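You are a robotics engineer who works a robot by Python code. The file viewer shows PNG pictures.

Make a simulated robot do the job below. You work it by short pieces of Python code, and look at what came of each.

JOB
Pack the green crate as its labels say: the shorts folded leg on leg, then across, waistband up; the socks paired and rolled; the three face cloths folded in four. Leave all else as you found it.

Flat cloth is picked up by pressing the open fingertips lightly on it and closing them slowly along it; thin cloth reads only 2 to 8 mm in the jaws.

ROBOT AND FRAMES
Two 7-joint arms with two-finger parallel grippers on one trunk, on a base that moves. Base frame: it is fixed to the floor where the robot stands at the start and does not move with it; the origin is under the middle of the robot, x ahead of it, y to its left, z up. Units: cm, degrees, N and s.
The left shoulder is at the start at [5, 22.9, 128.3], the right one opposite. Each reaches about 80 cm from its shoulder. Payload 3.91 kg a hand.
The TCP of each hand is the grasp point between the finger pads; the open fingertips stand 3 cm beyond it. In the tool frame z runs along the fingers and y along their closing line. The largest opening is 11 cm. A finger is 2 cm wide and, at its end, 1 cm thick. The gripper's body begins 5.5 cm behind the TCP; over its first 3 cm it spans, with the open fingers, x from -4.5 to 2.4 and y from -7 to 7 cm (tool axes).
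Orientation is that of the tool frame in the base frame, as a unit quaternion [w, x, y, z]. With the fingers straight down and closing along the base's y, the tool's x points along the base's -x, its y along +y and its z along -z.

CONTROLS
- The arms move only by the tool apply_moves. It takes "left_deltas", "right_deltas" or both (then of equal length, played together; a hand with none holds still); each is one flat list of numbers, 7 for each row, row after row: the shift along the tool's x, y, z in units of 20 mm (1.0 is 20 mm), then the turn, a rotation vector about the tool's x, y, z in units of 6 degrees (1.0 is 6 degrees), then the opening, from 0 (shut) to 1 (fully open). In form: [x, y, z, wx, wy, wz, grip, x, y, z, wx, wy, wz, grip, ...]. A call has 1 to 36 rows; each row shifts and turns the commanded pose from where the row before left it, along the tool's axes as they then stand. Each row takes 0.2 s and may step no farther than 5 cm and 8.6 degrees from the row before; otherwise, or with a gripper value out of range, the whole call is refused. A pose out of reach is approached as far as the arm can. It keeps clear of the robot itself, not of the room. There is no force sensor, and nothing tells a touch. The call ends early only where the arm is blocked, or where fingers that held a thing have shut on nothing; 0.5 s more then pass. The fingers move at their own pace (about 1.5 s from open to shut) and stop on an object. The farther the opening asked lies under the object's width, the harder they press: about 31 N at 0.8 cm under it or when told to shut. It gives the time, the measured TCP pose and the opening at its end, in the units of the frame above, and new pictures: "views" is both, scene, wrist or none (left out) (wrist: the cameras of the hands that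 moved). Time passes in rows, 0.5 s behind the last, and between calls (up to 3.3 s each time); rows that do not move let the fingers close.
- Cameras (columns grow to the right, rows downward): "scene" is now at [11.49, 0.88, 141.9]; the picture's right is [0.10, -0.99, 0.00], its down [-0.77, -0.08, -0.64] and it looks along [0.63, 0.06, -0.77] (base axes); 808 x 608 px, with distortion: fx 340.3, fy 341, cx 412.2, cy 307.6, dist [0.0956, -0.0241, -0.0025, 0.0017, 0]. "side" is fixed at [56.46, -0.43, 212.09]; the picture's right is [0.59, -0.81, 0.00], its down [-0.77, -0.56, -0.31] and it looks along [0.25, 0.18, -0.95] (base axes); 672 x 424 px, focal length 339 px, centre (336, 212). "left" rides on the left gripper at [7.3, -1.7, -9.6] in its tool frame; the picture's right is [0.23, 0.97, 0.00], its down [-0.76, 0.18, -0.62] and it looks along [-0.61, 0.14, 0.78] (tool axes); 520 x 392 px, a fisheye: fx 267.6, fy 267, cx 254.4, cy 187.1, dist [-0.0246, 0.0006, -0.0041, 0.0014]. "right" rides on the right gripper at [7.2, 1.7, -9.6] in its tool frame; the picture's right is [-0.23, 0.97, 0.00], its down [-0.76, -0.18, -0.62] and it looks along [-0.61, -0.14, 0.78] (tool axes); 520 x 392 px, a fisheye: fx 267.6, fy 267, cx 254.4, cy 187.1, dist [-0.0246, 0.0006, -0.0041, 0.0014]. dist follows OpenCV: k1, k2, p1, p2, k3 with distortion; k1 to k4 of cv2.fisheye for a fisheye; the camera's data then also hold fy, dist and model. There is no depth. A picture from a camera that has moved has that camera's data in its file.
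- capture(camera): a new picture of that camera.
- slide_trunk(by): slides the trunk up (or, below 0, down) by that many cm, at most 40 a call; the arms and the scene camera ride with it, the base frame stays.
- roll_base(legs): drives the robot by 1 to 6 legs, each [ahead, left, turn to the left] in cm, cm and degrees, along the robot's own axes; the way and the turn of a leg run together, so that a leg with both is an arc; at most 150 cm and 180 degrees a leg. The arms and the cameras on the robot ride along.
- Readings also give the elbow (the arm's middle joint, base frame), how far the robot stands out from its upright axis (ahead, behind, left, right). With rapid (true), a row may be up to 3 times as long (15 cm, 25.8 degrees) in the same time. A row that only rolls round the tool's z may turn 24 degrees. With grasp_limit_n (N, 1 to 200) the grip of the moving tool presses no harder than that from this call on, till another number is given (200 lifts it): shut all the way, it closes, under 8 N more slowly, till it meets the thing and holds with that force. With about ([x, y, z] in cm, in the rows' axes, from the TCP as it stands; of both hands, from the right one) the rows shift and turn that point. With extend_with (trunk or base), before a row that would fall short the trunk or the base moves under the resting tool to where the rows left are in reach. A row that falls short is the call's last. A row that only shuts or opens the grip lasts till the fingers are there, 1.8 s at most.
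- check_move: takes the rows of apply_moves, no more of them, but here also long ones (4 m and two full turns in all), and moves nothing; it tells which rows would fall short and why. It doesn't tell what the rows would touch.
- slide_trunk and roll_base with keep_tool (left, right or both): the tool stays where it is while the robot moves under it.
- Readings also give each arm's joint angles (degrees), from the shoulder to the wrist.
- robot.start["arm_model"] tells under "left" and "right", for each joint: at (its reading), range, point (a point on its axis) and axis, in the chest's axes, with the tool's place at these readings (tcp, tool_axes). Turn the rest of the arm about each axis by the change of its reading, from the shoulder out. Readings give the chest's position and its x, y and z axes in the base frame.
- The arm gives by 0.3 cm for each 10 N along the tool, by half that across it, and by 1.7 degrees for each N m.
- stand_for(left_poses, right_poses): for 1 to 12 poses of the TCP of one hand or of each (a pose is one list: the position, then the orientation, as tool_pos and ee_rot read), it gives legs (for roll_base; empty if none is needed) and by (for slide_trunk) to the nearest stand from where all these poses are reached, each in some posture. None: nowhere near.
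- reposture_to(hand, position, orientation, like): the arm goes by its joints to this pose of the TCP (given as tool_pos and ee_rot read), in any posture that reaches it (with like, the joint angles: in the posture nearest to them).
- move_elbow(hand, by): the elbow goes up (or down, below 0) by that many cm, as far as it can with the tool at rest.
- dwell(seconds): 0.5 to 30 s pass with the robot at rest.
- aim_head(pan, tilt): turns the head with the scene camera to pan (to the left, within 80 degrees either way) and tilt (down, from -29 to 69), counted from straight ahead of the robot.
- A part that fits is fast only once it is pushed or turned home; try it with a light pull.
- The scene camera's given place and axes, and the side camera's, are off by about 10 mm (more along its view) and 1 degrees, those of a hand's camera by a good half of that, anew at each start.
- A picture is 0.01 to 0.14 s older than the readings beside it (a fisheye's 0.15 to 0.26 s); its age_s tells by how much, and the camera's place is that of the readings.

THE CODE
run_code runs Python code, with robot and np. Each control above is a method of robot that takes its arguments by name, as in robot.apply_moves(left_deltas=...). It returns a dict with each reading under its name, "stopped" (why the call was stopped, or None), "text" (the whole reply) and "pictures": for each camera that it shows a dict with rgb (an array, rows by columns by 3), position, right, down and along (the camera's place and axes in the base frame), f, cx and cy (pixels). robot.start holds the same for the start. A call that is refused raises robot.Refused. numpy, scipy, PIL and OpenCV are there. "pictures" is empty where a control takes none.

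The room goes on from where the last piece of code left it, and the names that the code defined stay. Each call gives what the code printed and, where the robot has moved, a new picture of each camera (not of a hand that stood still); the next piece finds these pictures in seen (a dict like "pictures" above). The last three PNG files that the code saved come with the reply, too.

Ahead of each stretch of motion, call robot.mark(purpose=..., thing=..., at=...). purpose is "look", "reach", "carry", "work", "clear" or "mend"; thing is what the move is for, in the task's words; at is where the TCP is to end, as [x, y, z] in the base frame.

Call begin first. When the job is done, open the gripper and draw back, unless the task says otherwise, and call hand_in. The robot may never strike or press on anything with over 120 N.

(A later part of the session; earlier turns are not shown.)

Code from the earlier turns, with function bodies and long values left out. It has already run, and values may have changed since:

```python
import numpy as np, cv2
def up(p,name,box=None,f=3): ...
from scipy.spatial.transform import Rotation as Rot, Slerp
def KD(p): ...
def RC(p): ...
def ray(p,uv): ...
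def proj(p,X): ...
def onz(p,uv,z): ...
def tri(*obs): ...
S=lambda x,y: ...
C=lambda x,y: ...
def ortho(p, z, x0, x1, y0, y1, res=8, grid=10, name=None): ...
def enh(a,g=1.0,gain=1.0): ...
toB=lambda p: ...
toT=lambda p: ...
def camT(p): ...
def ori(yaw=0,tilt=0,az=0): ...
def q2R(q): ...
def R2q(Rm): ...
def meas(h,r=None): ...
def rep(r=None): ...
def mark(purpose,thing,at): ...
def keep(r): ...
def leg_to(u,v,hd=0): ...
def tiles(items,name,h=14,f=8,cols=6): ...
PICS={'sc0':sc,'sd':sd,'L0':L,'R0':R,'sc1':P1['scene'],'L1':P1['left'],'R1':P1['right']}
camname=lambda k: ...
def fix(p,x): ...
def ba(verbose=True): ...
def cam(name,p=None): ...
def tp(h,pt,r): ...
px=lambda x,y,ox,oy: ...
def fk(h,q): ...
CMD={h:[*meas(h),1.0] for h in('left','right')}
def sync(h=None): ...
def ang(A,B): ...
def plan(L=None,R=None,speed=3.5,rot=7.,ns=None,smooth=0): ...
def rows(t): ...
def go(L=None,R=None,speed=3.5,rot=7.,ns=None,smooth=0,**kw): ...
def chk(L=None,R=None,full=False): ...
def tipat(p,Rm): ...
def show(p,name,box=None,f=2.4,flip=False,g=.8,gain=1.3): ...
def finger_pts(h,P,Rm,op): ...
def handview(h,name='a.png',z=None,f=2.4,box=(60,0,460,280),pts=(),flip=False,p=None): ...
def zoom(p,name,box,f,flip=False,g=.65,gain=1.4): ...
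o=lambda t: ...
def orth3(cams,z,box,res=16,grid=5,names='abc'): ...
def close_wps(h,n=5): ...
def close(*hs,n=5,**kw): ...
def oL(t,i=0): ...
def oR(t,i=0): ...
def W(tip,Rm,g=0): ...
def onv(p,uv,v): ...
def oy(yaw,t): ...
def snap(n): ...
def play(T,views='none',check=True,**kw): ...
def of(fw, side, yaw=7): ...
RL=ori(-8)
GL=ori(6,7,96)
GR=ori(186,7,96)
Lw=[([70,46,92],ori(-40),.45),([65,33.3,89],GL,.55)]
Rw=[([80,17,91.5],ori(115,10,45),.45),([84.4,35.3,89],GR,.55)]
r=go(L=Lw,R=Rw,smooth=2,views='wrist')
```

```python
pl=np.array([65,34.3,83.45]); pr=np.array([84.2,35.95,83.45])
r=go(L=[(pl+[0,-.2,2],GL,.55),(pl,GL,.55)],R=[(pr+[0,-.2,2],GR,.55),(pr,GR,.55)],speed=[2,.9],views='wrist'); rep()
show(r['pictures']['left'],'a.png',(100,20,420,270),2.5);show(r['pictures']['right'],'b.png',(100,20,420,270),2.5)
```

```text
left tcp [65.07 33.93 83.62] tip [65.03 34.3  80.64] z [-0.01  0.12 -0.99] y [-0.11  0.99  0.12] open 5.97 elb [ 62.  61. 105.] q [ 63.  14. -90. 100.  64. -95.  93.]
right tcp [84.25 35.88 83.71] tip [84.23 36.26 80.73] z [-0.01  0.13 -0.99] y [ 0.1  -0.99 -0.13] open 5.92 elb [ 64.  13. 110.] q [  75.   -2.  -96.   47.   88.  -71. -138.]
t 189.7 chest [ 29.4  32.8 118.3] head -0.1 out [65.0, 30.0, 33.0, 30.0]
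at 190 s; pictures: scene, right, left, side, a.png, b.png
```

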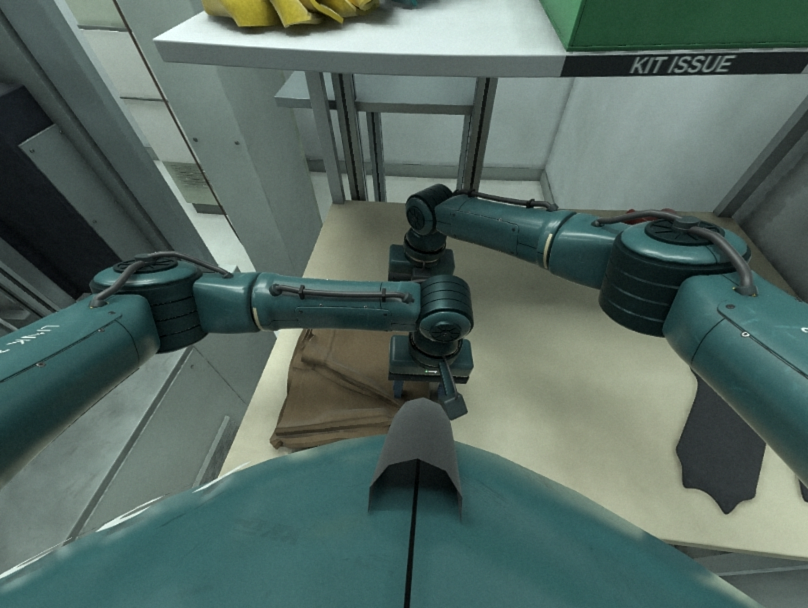

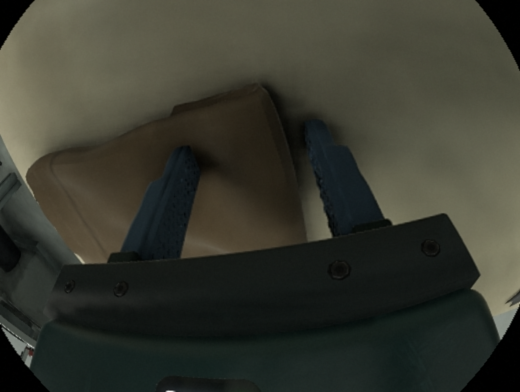

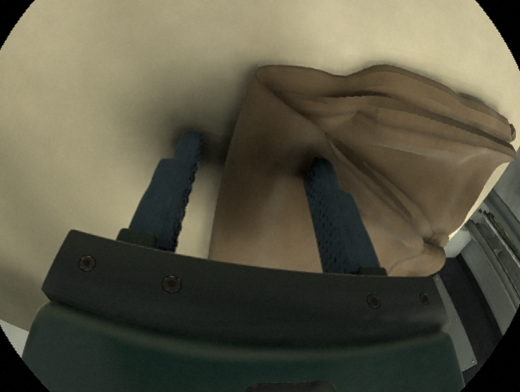

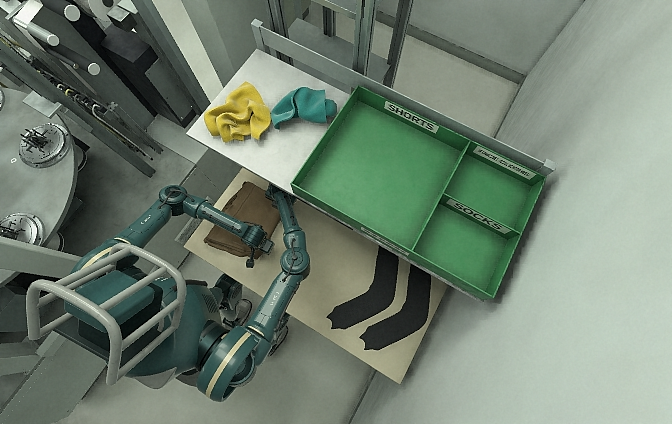

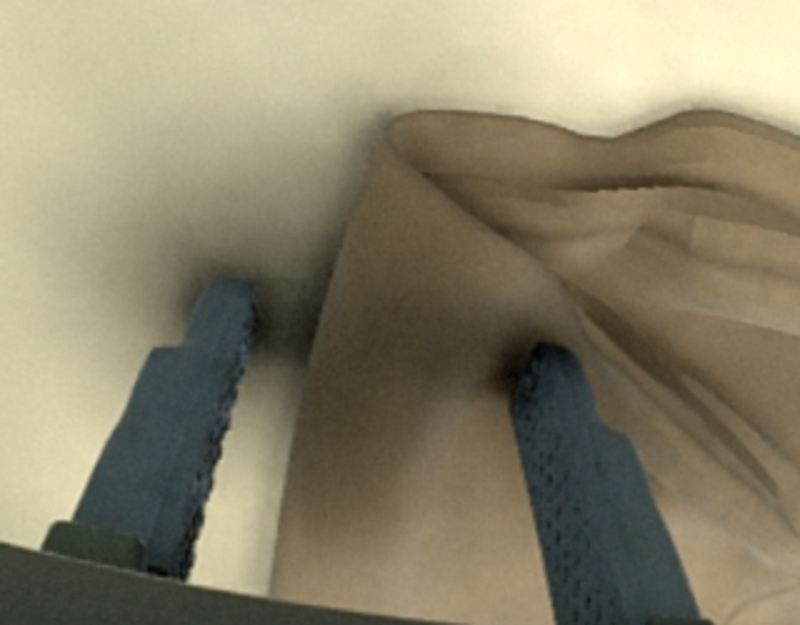

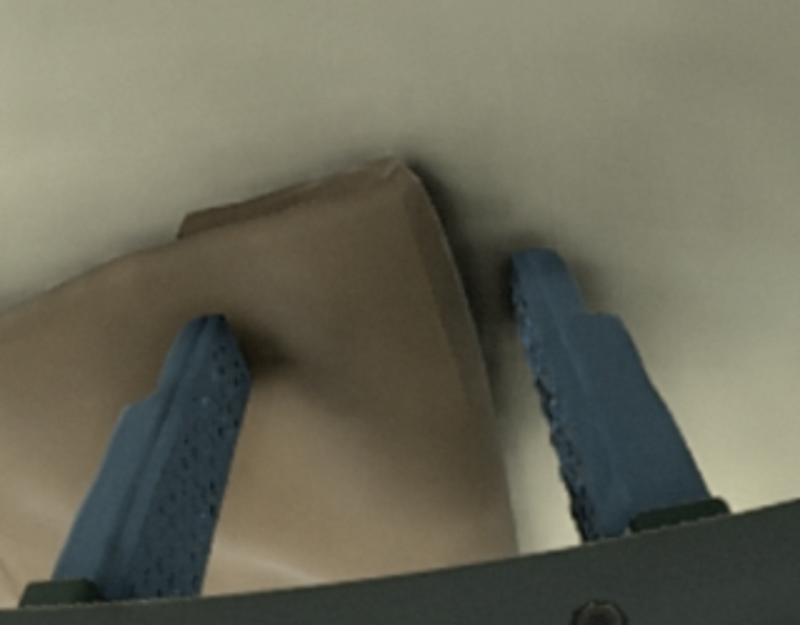

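```python
e=np.array([-.104,.995,0])
r=go(L=[(pl+2.2*e+[0,0,.15],None,.15),(None,None,0)],R=[(pr+2.2*e+[0,0,.15],None,.15),(None,None,0)],ns=[7,1],views='wrist'); rep()
show(r['pictures']['left'],'a.png',(100,20,420,270),2.5);show(r['pictures']['right'],'b.png',(100,20,420,270),2.5)
pl2=CMD['left'][0].copy(); pr2=CMD['right'][0].copy()
mark('carry','shorts',pl2+[0,-2,6])
r=go(L=[(pl2+[0,-1,6],ori(6),0)],R=[(pr2+[0,-1,6],ori(186),0)],speed=1.5); rep()
```

```text
left tcp [64.88 35.98 83.95] tip [64.84 36.33 80.97] z [-0.01  0.12 -0.99] y [-0.1   0.99  0.12] open 1.1 elb [ 61.  64. 105.] q [ 63.  18. -90. 104.  64. -95.  92.]
right tcp [84.2  37.97 84.17] tip [84.2  38.32 81.19] z [-0.    0.12 -0.99] y [ 0.1  -0.99 -0.12] open 1.1 elb [ 64.  15. 110.] q [  75.   -5.  -96.   43.   88.  -71. -137.]
t 192.6 chest [ 29.3  32.7 118.3] head -0.1 out [65.0, 30.0, 36.0, 30.0]
left tcp [64.93 35.13 89.61] tip [64.93 35.14 86.61] z [ 0.  0. -1.] y [-0.11  0.99  0.  ] open 1.04 elb [ 62.  65. 107.] q [ 67.  21. -84. 111.  69. -95.  94.]
right tcp [84.04 37.1  89.57] tip [84.05 37.1  86.57] z [ 0.  0. -1.] y [ 0.1  -0.99 -0.  ] open 0.93 elb [ 65.  14. 114.] q [  82.   -5.  -96.   48.   87.  -80. -132.]
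t 194.6 chest [ 29.5  32.8 118.3] head -0.1 out [64.0, 30.0, 37.0, 30.0]
at 195 s; pictures: scene, right, left, side, a.png, b.png
```

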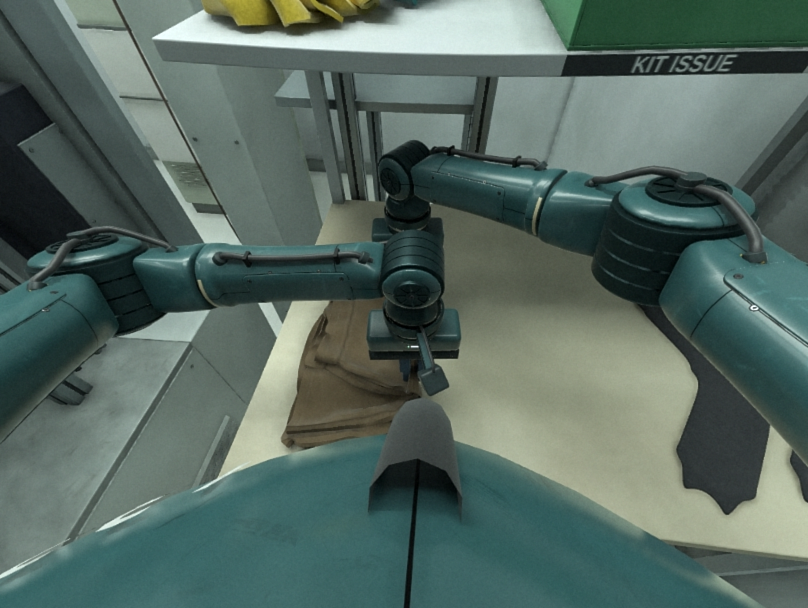

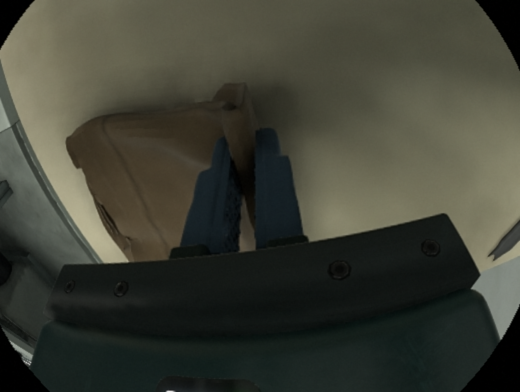

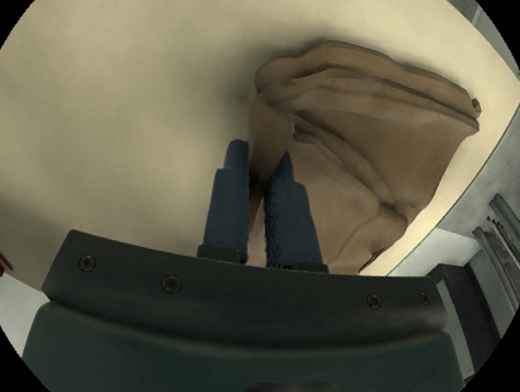

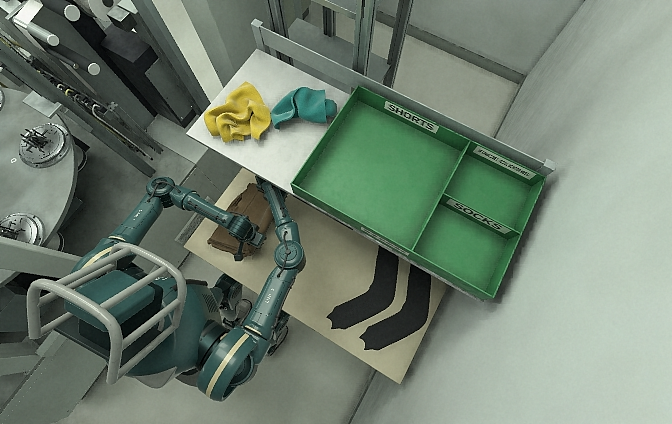

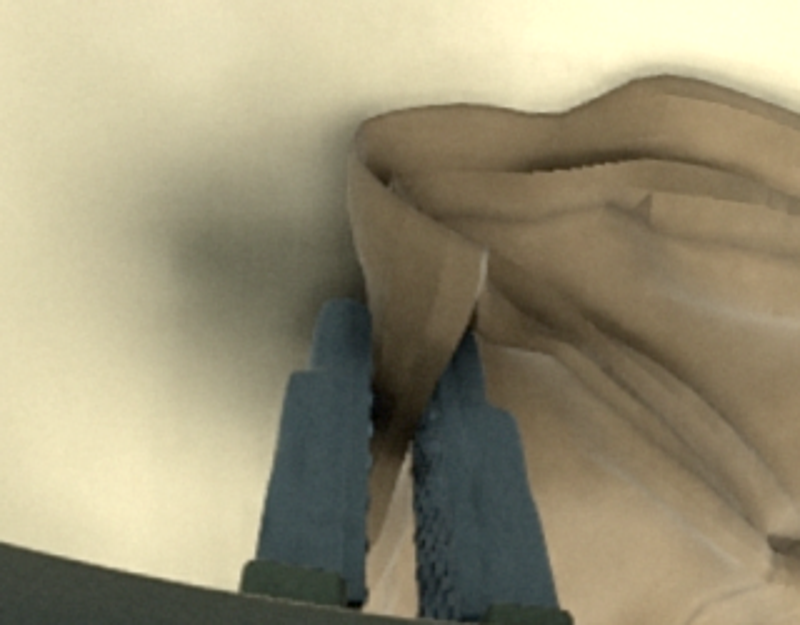

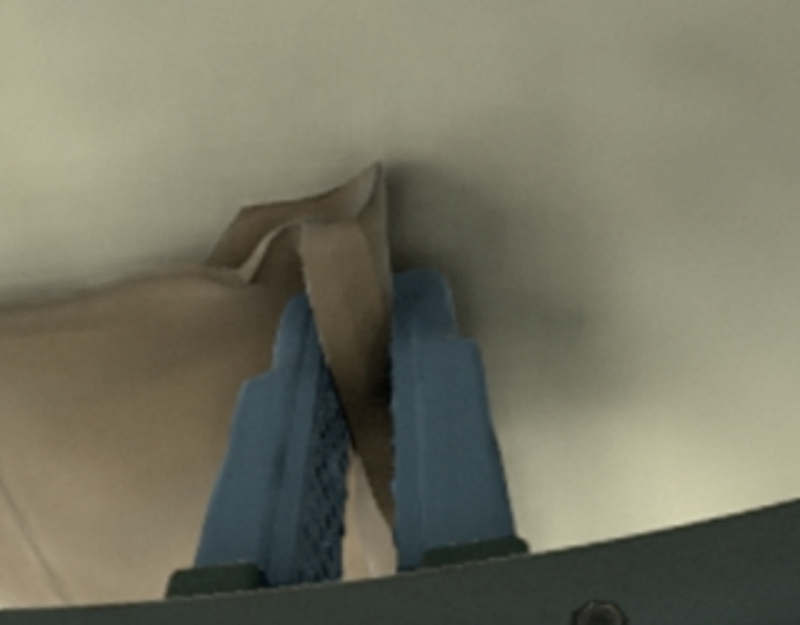

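```python
def pair(pL,phi,t,d=19.15):
    pL=np.array(pL,float); pR=pL+d*np.array([np.cos(np.radians(phi)),np.sin(np.radians(phi)),0])
    return W(pL,oy(phi,t)),W(pR,oy(phi+180,t))
seq=[pair([64.5,36,90],-15,0),pair([64,39,91],-50,10),pair([66,42,96],-75,22),pair([70,42.4,108],-90,32)]
mark('carry','shorts',seq[-1][0][0])
r=go(L=[a for a,b in seq],R=[b for a,b in seq],speed=2.3,rot=6,smooth=2)
r=keep(robot.slide_trunk(by=10)); sync(); rep()
```

```text
left tcp [ 68.61  41.97 120.43] tip [ 70.21  41.98 117.89] z [ 0.53  0.   -0.85] y [0.85 0.   0.53] open 0.9 elb [ 61.  72. 133.] q [100.  35. -81. 131.  74. -99.   4.]
right tcp [ 68.47  23.23 120.39] tip [ 70.07  23.22 117.85] z [ 0.53 -0.   -0.85] y [-0.85 -0.   -0.53] open 0.81 elb [ 60.  -7. 135.] q [104.  36. -85. 132.  75. -95.   4.]
t 201.3 chest [ 29.5  32.8 128.1] head -0.1 out [42.0, 30.0, 45.0, 45.0]
at 201 s; pictures: scene, right, left, side
```

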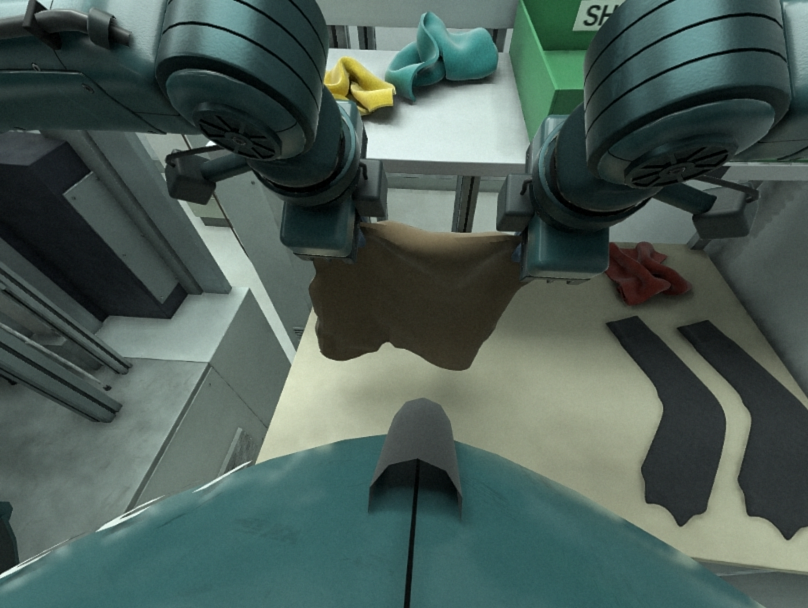

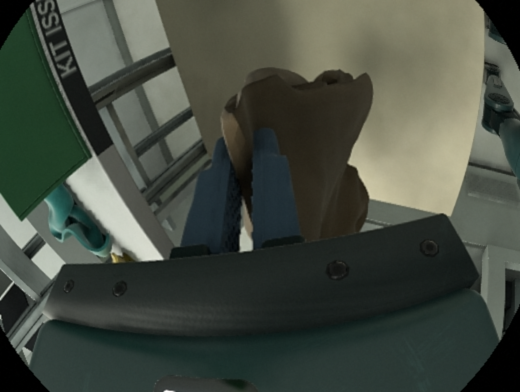

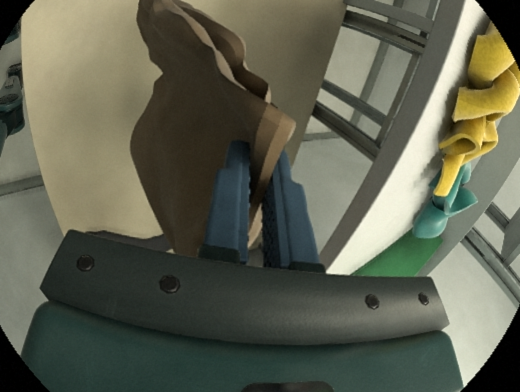

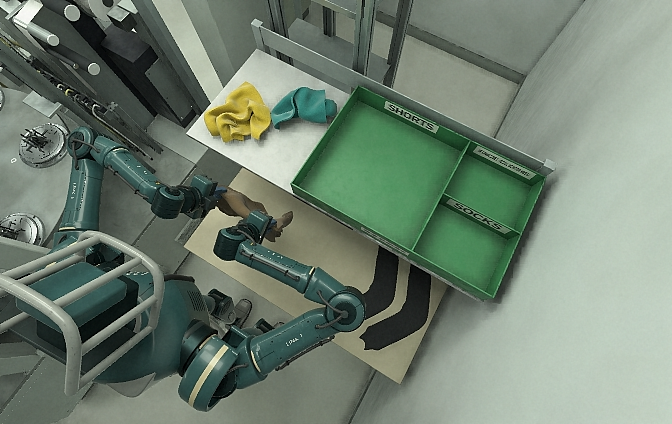

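```python
seq=[pair([72,42.2,135],-90,48),pair([74,41,152],-90,62)]
mark('carry','shorts',[103,11.3,151])
r=go(L=[a for a,b in seq],R=[b for a,b in seq],speed=3,smooth=2); rep()
r=keep(robot.roll_base(legs=[leg_to(31.5,16.5)])); sync(); rep()
r=keep(robot.aim_head(pan=-10,tilt=25))
```

```text
left tcp [ 71.36  40.9  153.48] tip [ 74.01  40.9  152.08] z [ 0.88  0.   -0.47] y [0.47 0.   0.88] open 0.87 elb [ 54.  68. 149.] q [ 136.   27.  -73.  100.   77. -102.  -20.]
right tcp [ 71.39  21.71 153.57] tip [ 74.04  21.7  152.17] z [ 0.88 -0.   -0.47] y [-0.47  0.01 -0.88] open 0.81 elb [ 53.  -5. 148.] q [ 136.   32.  -73.  102.   78. -101.  -22.]
t 204.4 chest [ 29.5  32.8 128.3] head -0.1 out [46.0, 30.0, 41.0, 44.0]
left tcp [ 73.49  24.   153.41] tip [ 76.14  24.01 151.99] z [ 0.88  0.   -0.47] y [ 0.47 -0.    0.88] open 0.87 elb [ 56.  51. 149.] q [ 136.   27.  -73.  100.   77. -102.  -20.]
right tcp [ 73.4    4.74 153.39] tip [ 76.06   4.73 151.99] z [ 0.88 -0.   -0.47] y [-0.47  0.01 -0.88] open 0.81 elb [ 55. -22. 148.] q [ 136.   32.  -73.  103.   78. -101.  -22.]
t 206.4 chest [ 31.5  15.8 128.3] head -0.2 out [46.0, 30.0, 41.0, 44.0]
at 208 s; pictures: scene, right, left, side
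```

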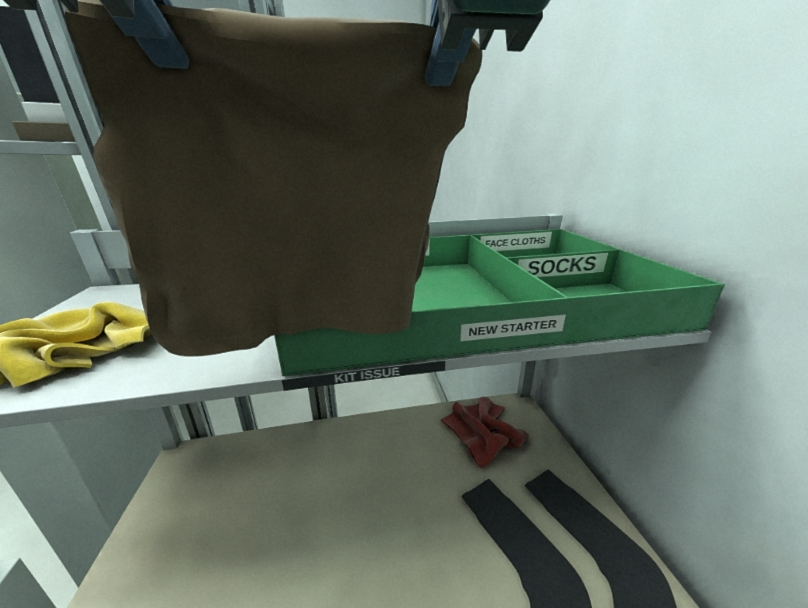

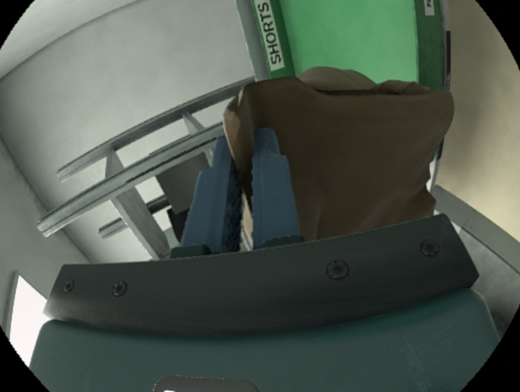

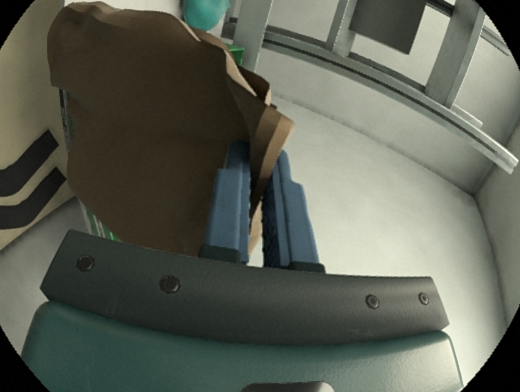

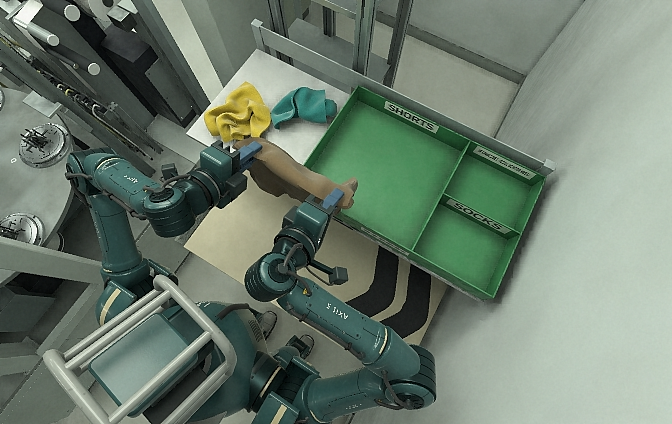

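```python
def onu(p,uv,u):
    d=ray(p,uv); t=(u-p['position'][0])/d[:,0]; return (p['position']+d*t[:,None]).squeeze()
cs=cam('scene'); cd=cam('side')
print(onu(cs,[(190,356),(150,335),(95,160),(70,20),(410,330),(467,120),(480,50)],76))
PICS['sc2']=seen['scene']
for n,a,b in[('FR',(724,284),S(1003,892)),('divF',(566,298),S(758,753)),('divB',(472,235),S(929,421)),('d2R',(617,250),S(1085,703)),('BR',(562,229),S(1160,531))]:
    print(n,tri((cs,a),(cd,b)))
print(onz(cd,[S(392,551),S(597,258)],128.9))
print('floor',tri((cs,(468,264)),(cd,S(915,450))),tri((cs,(612,283)),(cd,S(1045,730))))
print('shelf',onu(cs,[(283,377),(283,391),(709,331),(709,342)],79.3))
```

```text
[[ 76.    28.94 128.09]
 [ 76.    31.48 130.7 ]
 [ 76.    30.54 145.22]
 [ 76.    28.95 153.18]
 [ 76.     7.31 128.61]
 [ 76.     2.23 148.38]
 [ 76.     1.55 152.96]]
FR (array([ 80.6 , -36.21, 128.69]), [array([-1.2, -0.2]), array([0.1, 0.5])])
divF (array([ 80.75, -14.19, 128.53]), [array([0.3, 0. ]), array([-0. , -0.1])])
divB (array([116.49, -13.82, 128.81]), [array([-1.2, -0.3]), array([0.6, 0.8])])
d2R (array([ 99.04, -35.93, 128.44]), [array([1.4, 0.2]), array([-0.3, -0.8])])
BR (array([117.1 , -35.94, 128.67]), [array([-0.4, -0.1]), array([0.1, 0.3])])
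[[ 80.13  21.93 128.9 ]
 [116.41  21.75 128.9 ]]
floor (array([118.22, -14.33, 121.45]), [array([0.1, 0. ]), array([-0. , -0.1])]) (array([ 97.93, -35.86, 122.36]), [array([1.7, 0.4]), array([-0.4, -1. ])])
shelf [[ 79.3   21.95 122.13]
 [ 79.3   22.24 120.14]
 [ 79.3  -35.41 122.25]
 [ 79.3  -36.15 120.41]]
at 208 s; pictures: none, as the robot has not moved
```

```python
cl,cr=cam('left'),cam('right')
print(tri((cs,(185,356)),(cl,(52,32))), tri((cs,(410,330)),(cr,(452,92))), tri((cs,(280,334)),(cl,(62,90))))
def pair2(pL,t,azl=0,d=19.15):
    pL=np.array(pL,float); Z=Rot.from_euler('z',azl,degrees=True).as_matrix()
    return W(pL,Z@oy(-90,t)),W(pL+[0,-d,0],oy(90,t))
seq=[pair2([78,20,155],66,-5),pair2([90,11.6,155],72,-12),pair2([102,11.5,151],76,-15),pair2([109,11.5,145],76,-15)]
c=chk(L=[a for a,b in seq],R=[b for a,b in seq])
```

```text
(array([ 74.88,  28.78, 128.79]), [array([-0., -0.]), array([ 0., -0.])]) (array([ 75.12,   7.57, 129.18]), [array([-1. , -0.6]), array([ 0.6, -0.9])]) (array([ 76.4 ,  21.4 , 128.85]), [array([-6.3,  5.1]), array([4.1, 4.9])])
every row is in reach
at 208 s; pictures: scene, side
```

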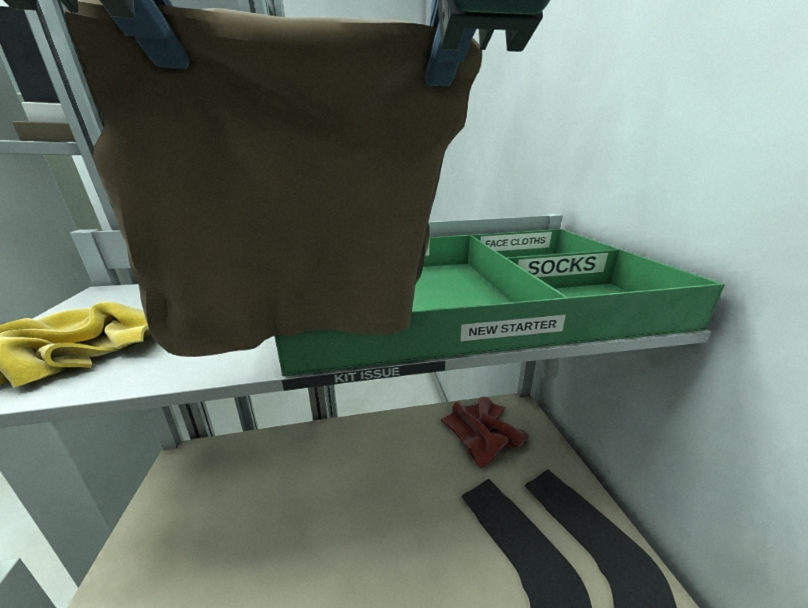

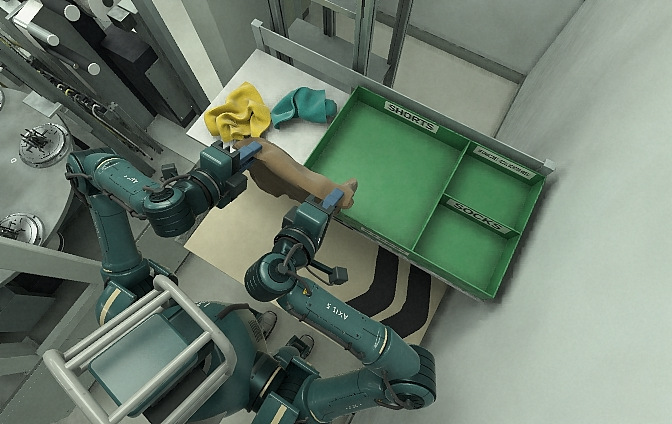

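```python
seq=[pair2([76.5,21,156.5],66,-4),pair2([84,13,156.5],72,-10),pair2([94,11.5,156],76,-14),pair2([104,11.5,152],79,-16),pair2([110.3,11.5,147],80,-17)]
mark('carry','shorts',seq[-1][0][0])
r=go(L=[a for a,b in seq],R=[b for a,b in seq],speed=[2.3,2.5,2.5,2,1.5],smooth=2); rep()
```

```text
left tcp [107.21  12.6  147.76] tip [110.04  11.74 147.26] z [ 0.94 -0.28 -0.17] y [ 0.16 -0.05  0.99] open 0.84 elb [ 63.  28. 140.] q [112. -18. -56.   6.  51. -34. -77.]
right tcp [107.27  -7.48 147.59] tip [110.23  -7.48 147.07] z [ 0.98  0.   -0.17] y [-0.17 -0.   -0.98] open 0.81 elb [ 64. -18. 138.] q [110.  25. -81.  50.  52. -44. -53.]
t 214.3 chest [ 31.5  16.  128.2] head -0.2 out [79.0, 30.0, 30.0, 40.0]
at 214 s; pictures: scene, right, left, side
```

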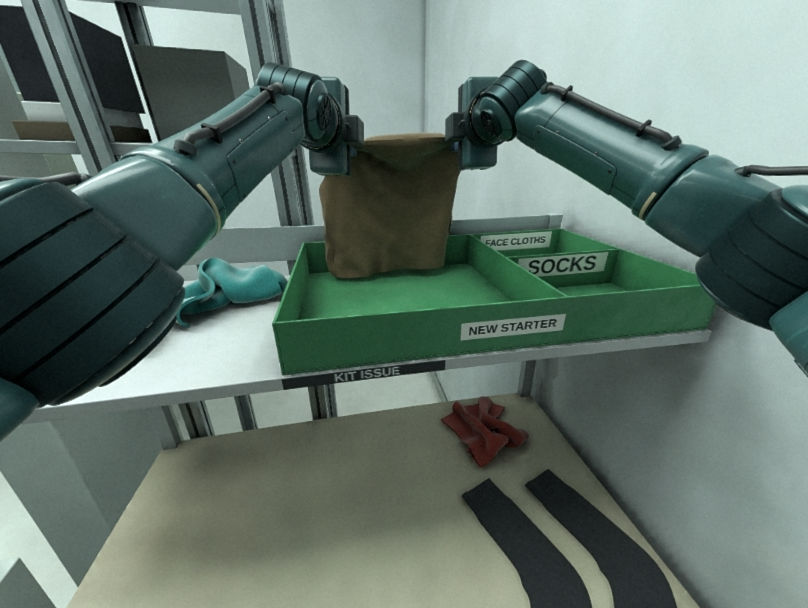

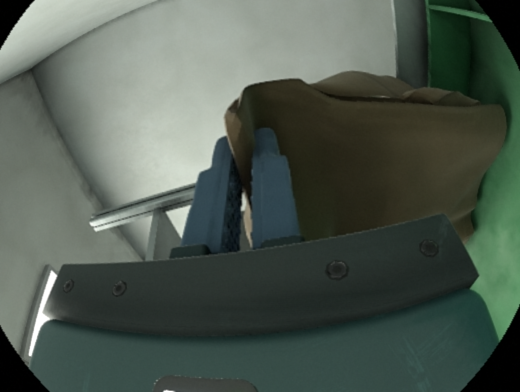

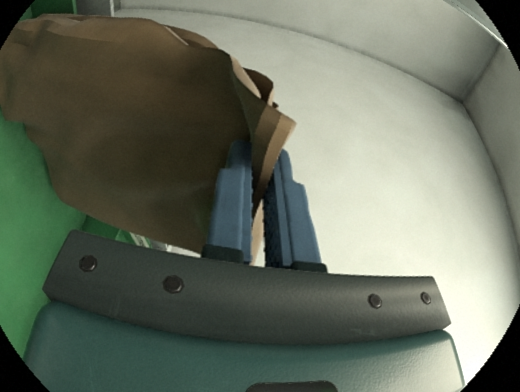

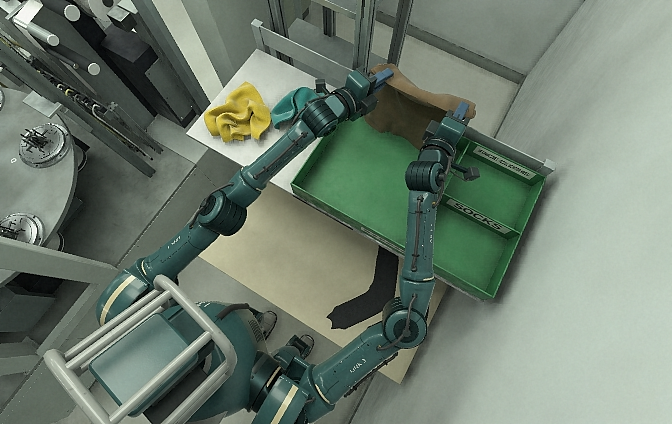

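```python
seq=[pair2([108,11.5,144],74,-15),pair2([101,11.5,139.5],60,-12),pair2([94.5,11.5,133],44,-8),pair2([89.5,11.5,127.3],28,-4),pair2([87.2,11.5,124.8],15,0)]
mark('carry','shorts',seq[-1][0][0])
r=go(L=[a for a,b in seq],R=[b for a,b in seq],speed=1.8,rot=5,smooth=2); rep()
orth3([snap('side')],124,(75,122,-20,28),20)
```

```text
left tcp [ 86.25  11.63 127.87] tip [ 87.03  11.63 124.98] z [ 0.26  0.   -0.96] y [0.96 0.   0.26] open 0.81 elb [ 67.  35. 134.] q [  99.   -4.  -66.   58.   71. -107.  -33.]
right tcp [ 86.33  -7.52 127.81] tip [ 87.1   -7.51 124.91] z [ 0.26  0.   -0.97] y [-0.97  0.   -0.26] open 0.78 elb [ 60. -26. 136.] q [108.  41. -84.  83.  91. -98. -48.]
t 218.9 chest [ 31.5  16.  128.2] head -0.2 out [59.0, 30.0, 30.0, 48.0]
at 219 s; pictures: scene, right, left, side, a.png
```

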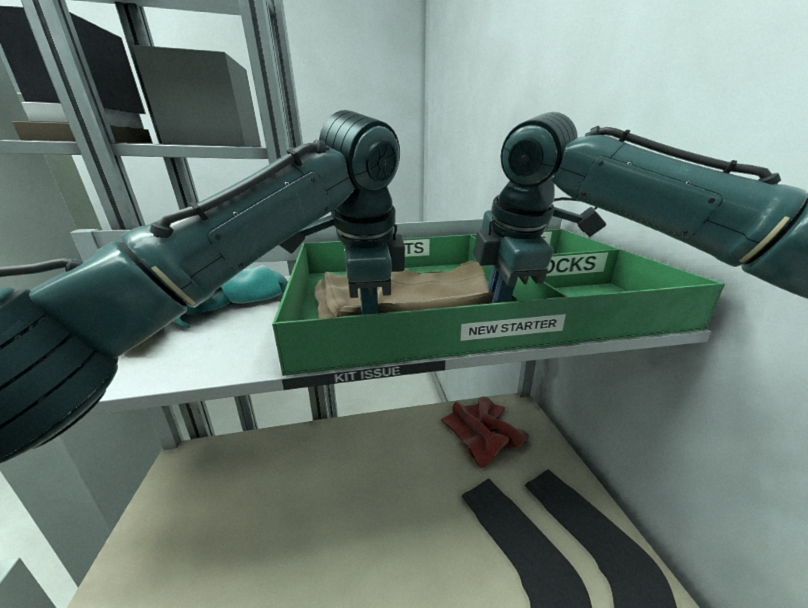

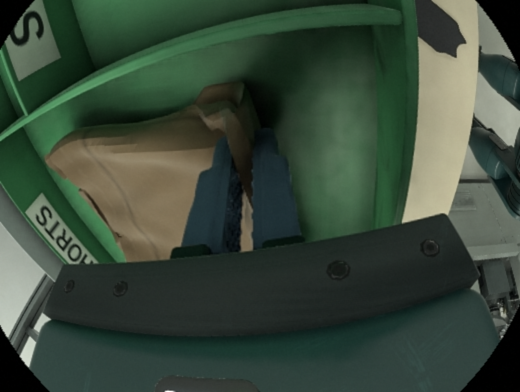

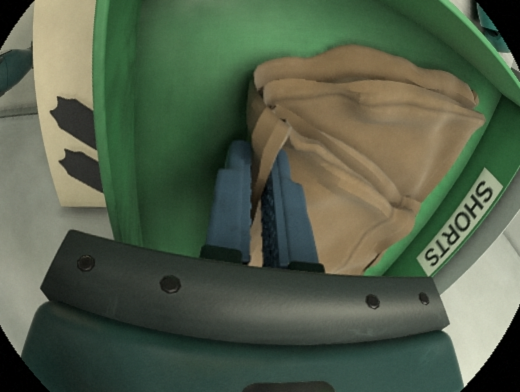

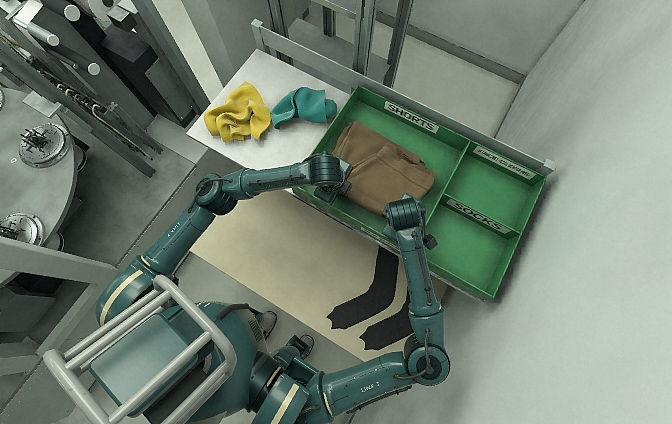

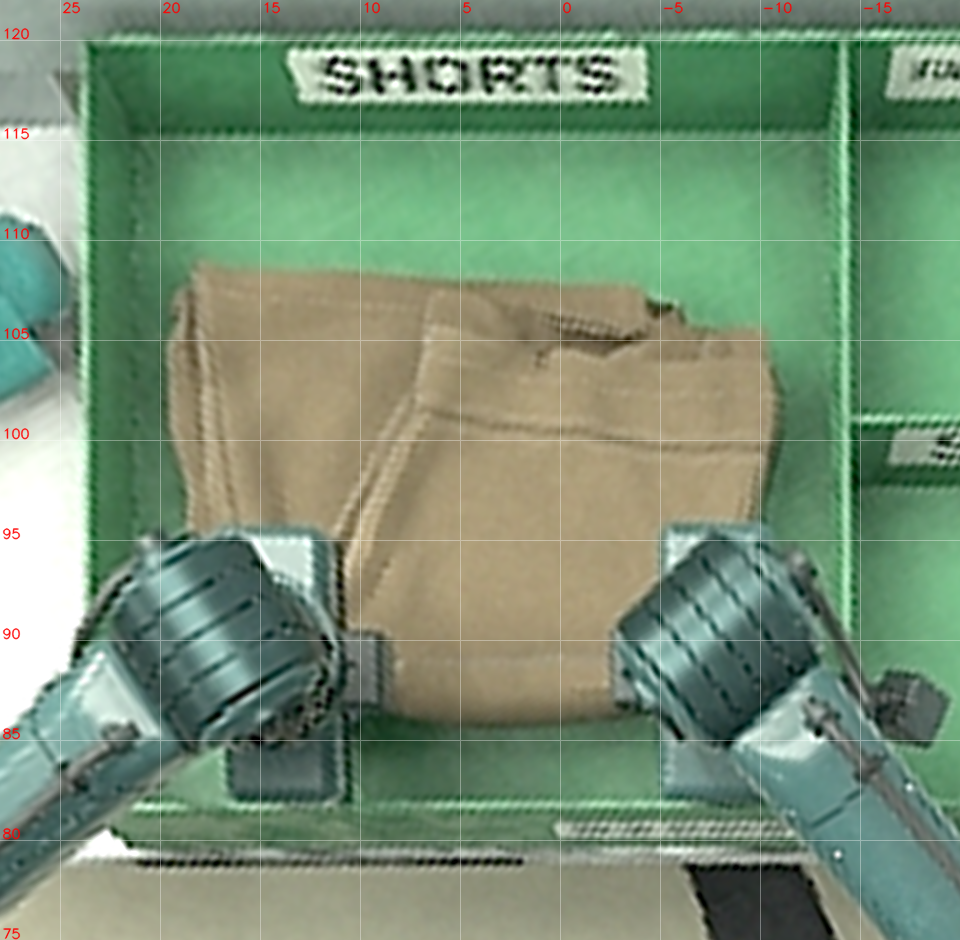

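```python
def Wg(w,g): return (w[0],w[1],g)
s1=pair2([87.1,11.5,124.2],10); s2=pair2([86.5,11.5,124.2],8); s3=pair2([85.8,11.5,132],12); s4=pair2([80,13,135],30)
mark('clear','shorts',s4[0][0])
r=go(L=[s1[0],Wg(s2[0],.3),Wg(s3[0],.3)],R=[s1[1],Wg(s2[1],.3),Wg(s3[1],.3)],ns=[1,4,4]); rep()
orth3([snap('side')],124,(75,122,-20,28),20)
```

```text
left tcp [ 84.97  11.74 135.12] tip [ 85.6   11.74 132.19] z [ 0.21 -0.   -0.98] y [0.98 0.   0.21] open 3.33 elb [ 64.  33. 141.] q [ 113.   -7.  -73.   44.   87. -108.  -38.]
right tcp [ 85.11  -7.54 134.99] tip [ 85.72  -7.54 132.05] z [ 0.2   0.   -0.98] y [-0.98 -0.   -0.2 ] open 3.25 elb [ 60. -24. 140.] q [ 116.   36.  -84.   73.   97. -107.  -52.]
t 221.5 chest [ 31.5  16.  128.2] head -0.2 out [58.0, 30.0, 30.0, 46.0]
at 221 s; pictures: scene, right, left, side, a.png
```

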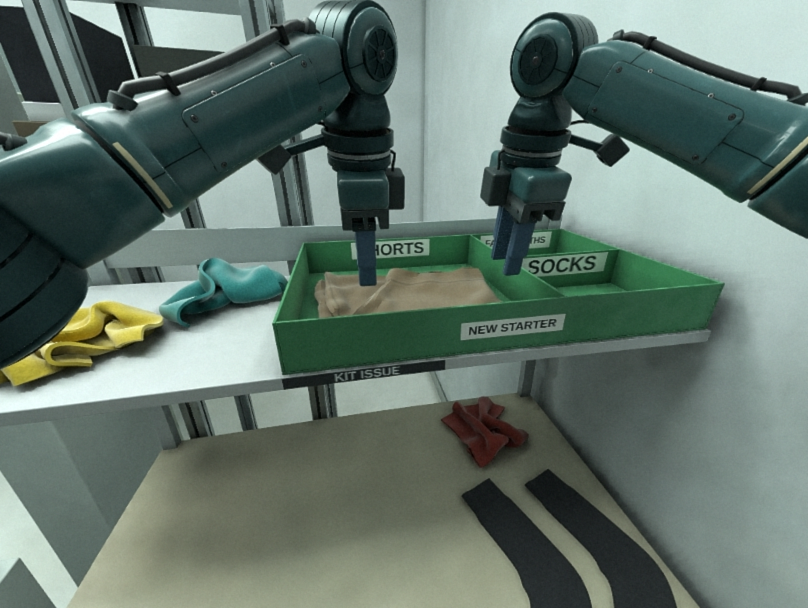

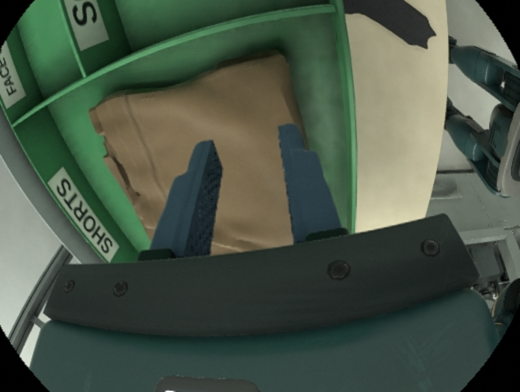

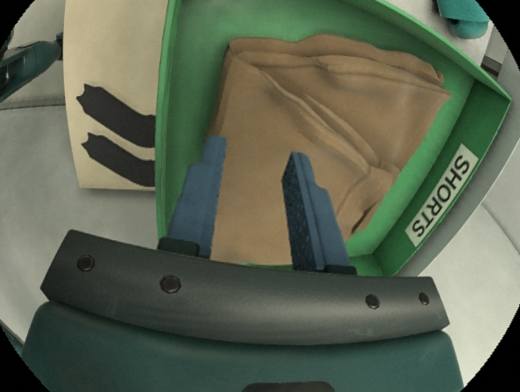

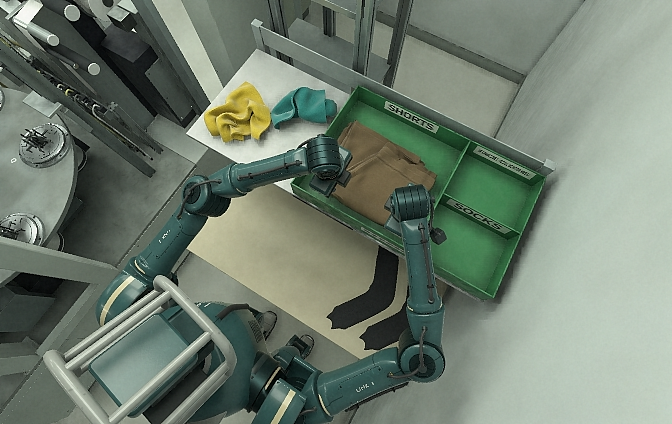

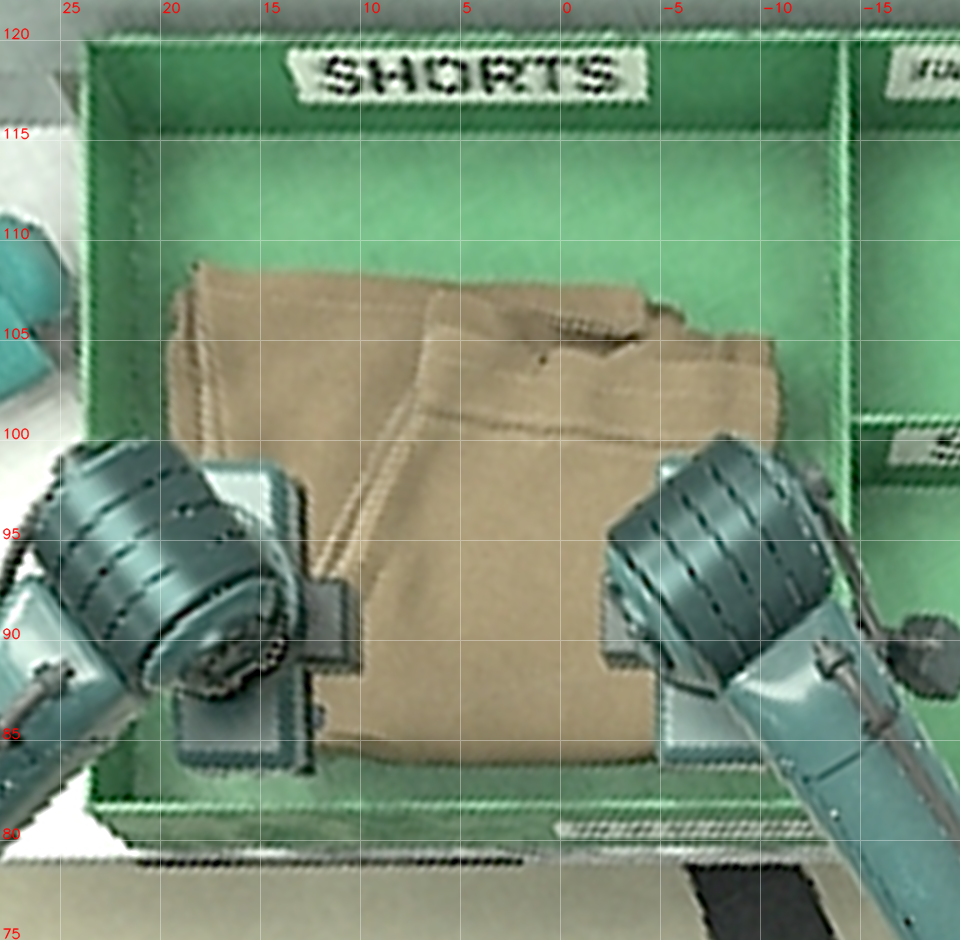

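```python
mark('reach','socks',[56,-20,86])
r=keep(robot.roll_base(legs=[leg_to(12,24)])); sync()
r=keep(robot.aim_head(pan=-15,tilt=46)); rep()
orth3([snap('side'),snap('scene')],80.4,(45,100,-38,5),20)
```

```text
left tcp [ 65.91  19.89 135.08] tip [ 66.54  19.89 132.15] z [ 0.21  0.   -0.98] y [0.98 0.   0.21] open 3.33 elb [ 45.  41. 141.] q [ 113.   -7.  -73.   44.   87. -108.  -38.]
right tcp [ 66.11   0.72 134.98] tip [ 66.72   0.72 132.04] z [ 0.21 -0.   -0.98] y [-0.98 -0.01 -0.21] open 3.25 elb [ 41. -16. 140.] q [ 116.   36.  -84.   73.   97. -107.  -52.]
t 224.7 chest [ 12.4  24.  128.2] head 0.0 out [58.0, 30.0, 30.0, 46.0]
at 225 s; pictures: scene, right, left, side, a.png, b.png
```

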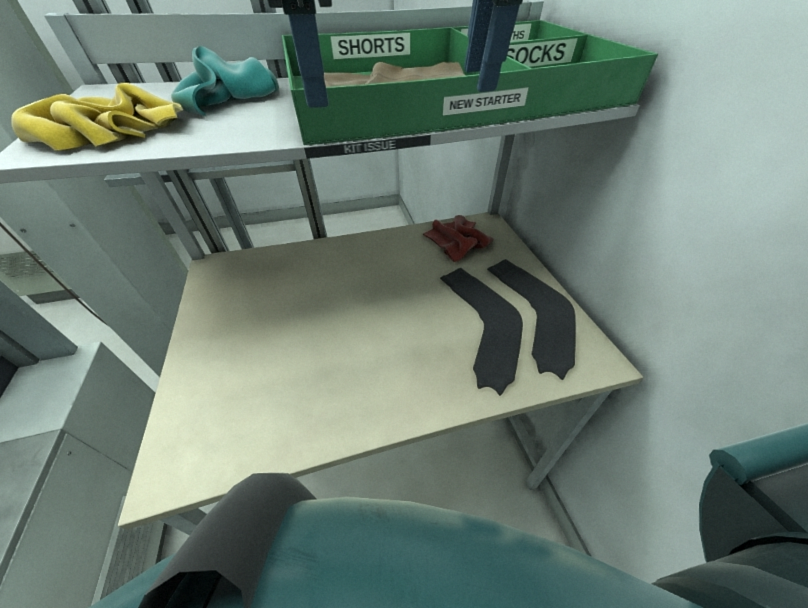

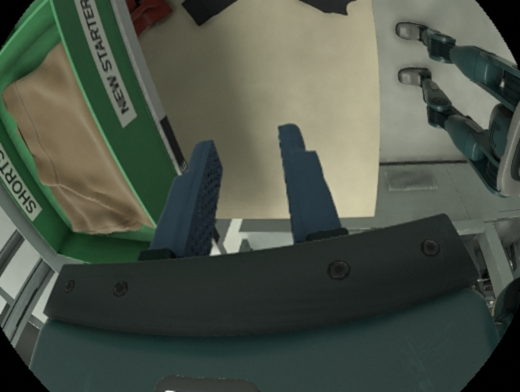

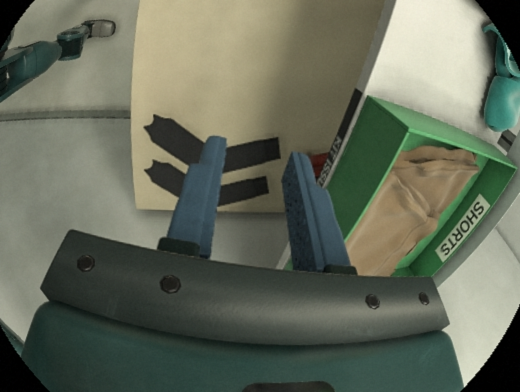

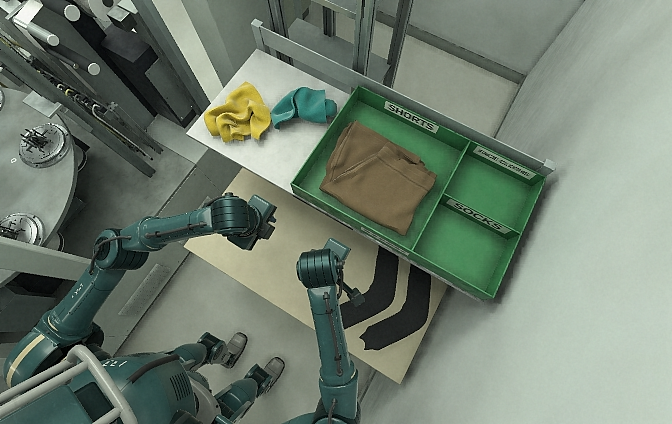

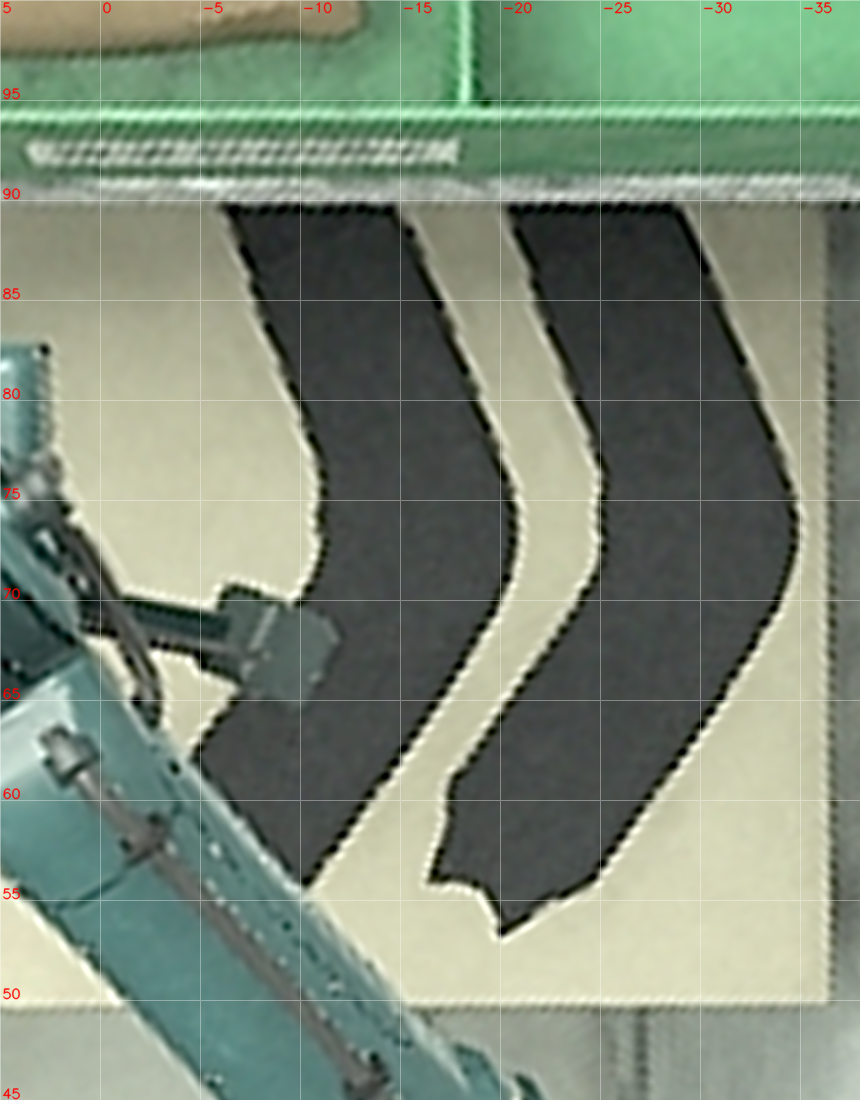

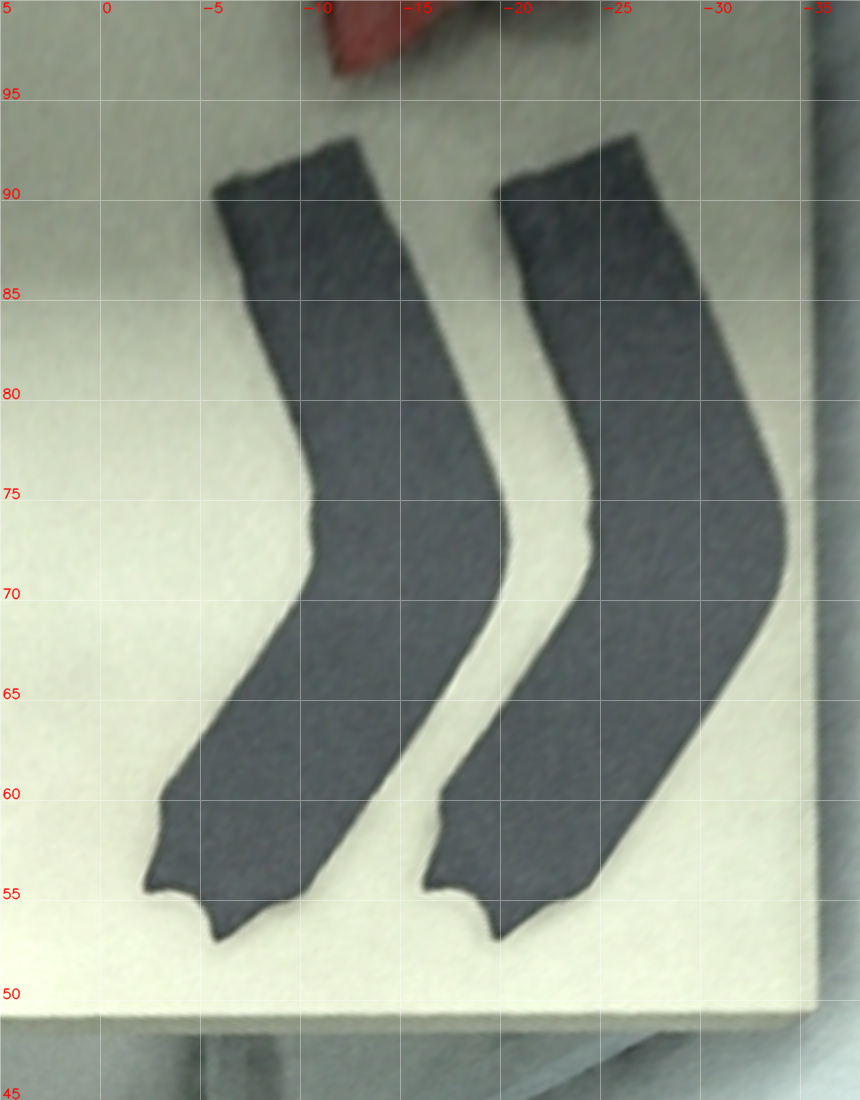

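```python
import inspect
rep()
```

```text
left tcp [ 65.91  19.89 135.08] tip [ 66.54  19.89 132.15] z [ 0.21  0.   -0.98] y [0.98 0.   0.21] open 3.33 elb [ 45.  41. 141.] q [ 113.   -7.  -73.   44.   87. -108.  -38.]
right tcp [ 66.11   0.72 134.98] tip [ 66.72   0.72 132.04] z [ 0.21 -0.   -0.98] y [-0.98 -0.01 -0.21] open 3.25 elb [ 41. -16. 140.] q [ 116.   36.  -84.   73.   97. -107.  -52.]
t 224.7 chest [ 12.4  24.  128.2] head 0.0 out [58.0, 30.0, 30.0, 46.0]
at 225 s; pictures: none, as the robot has not moved
```

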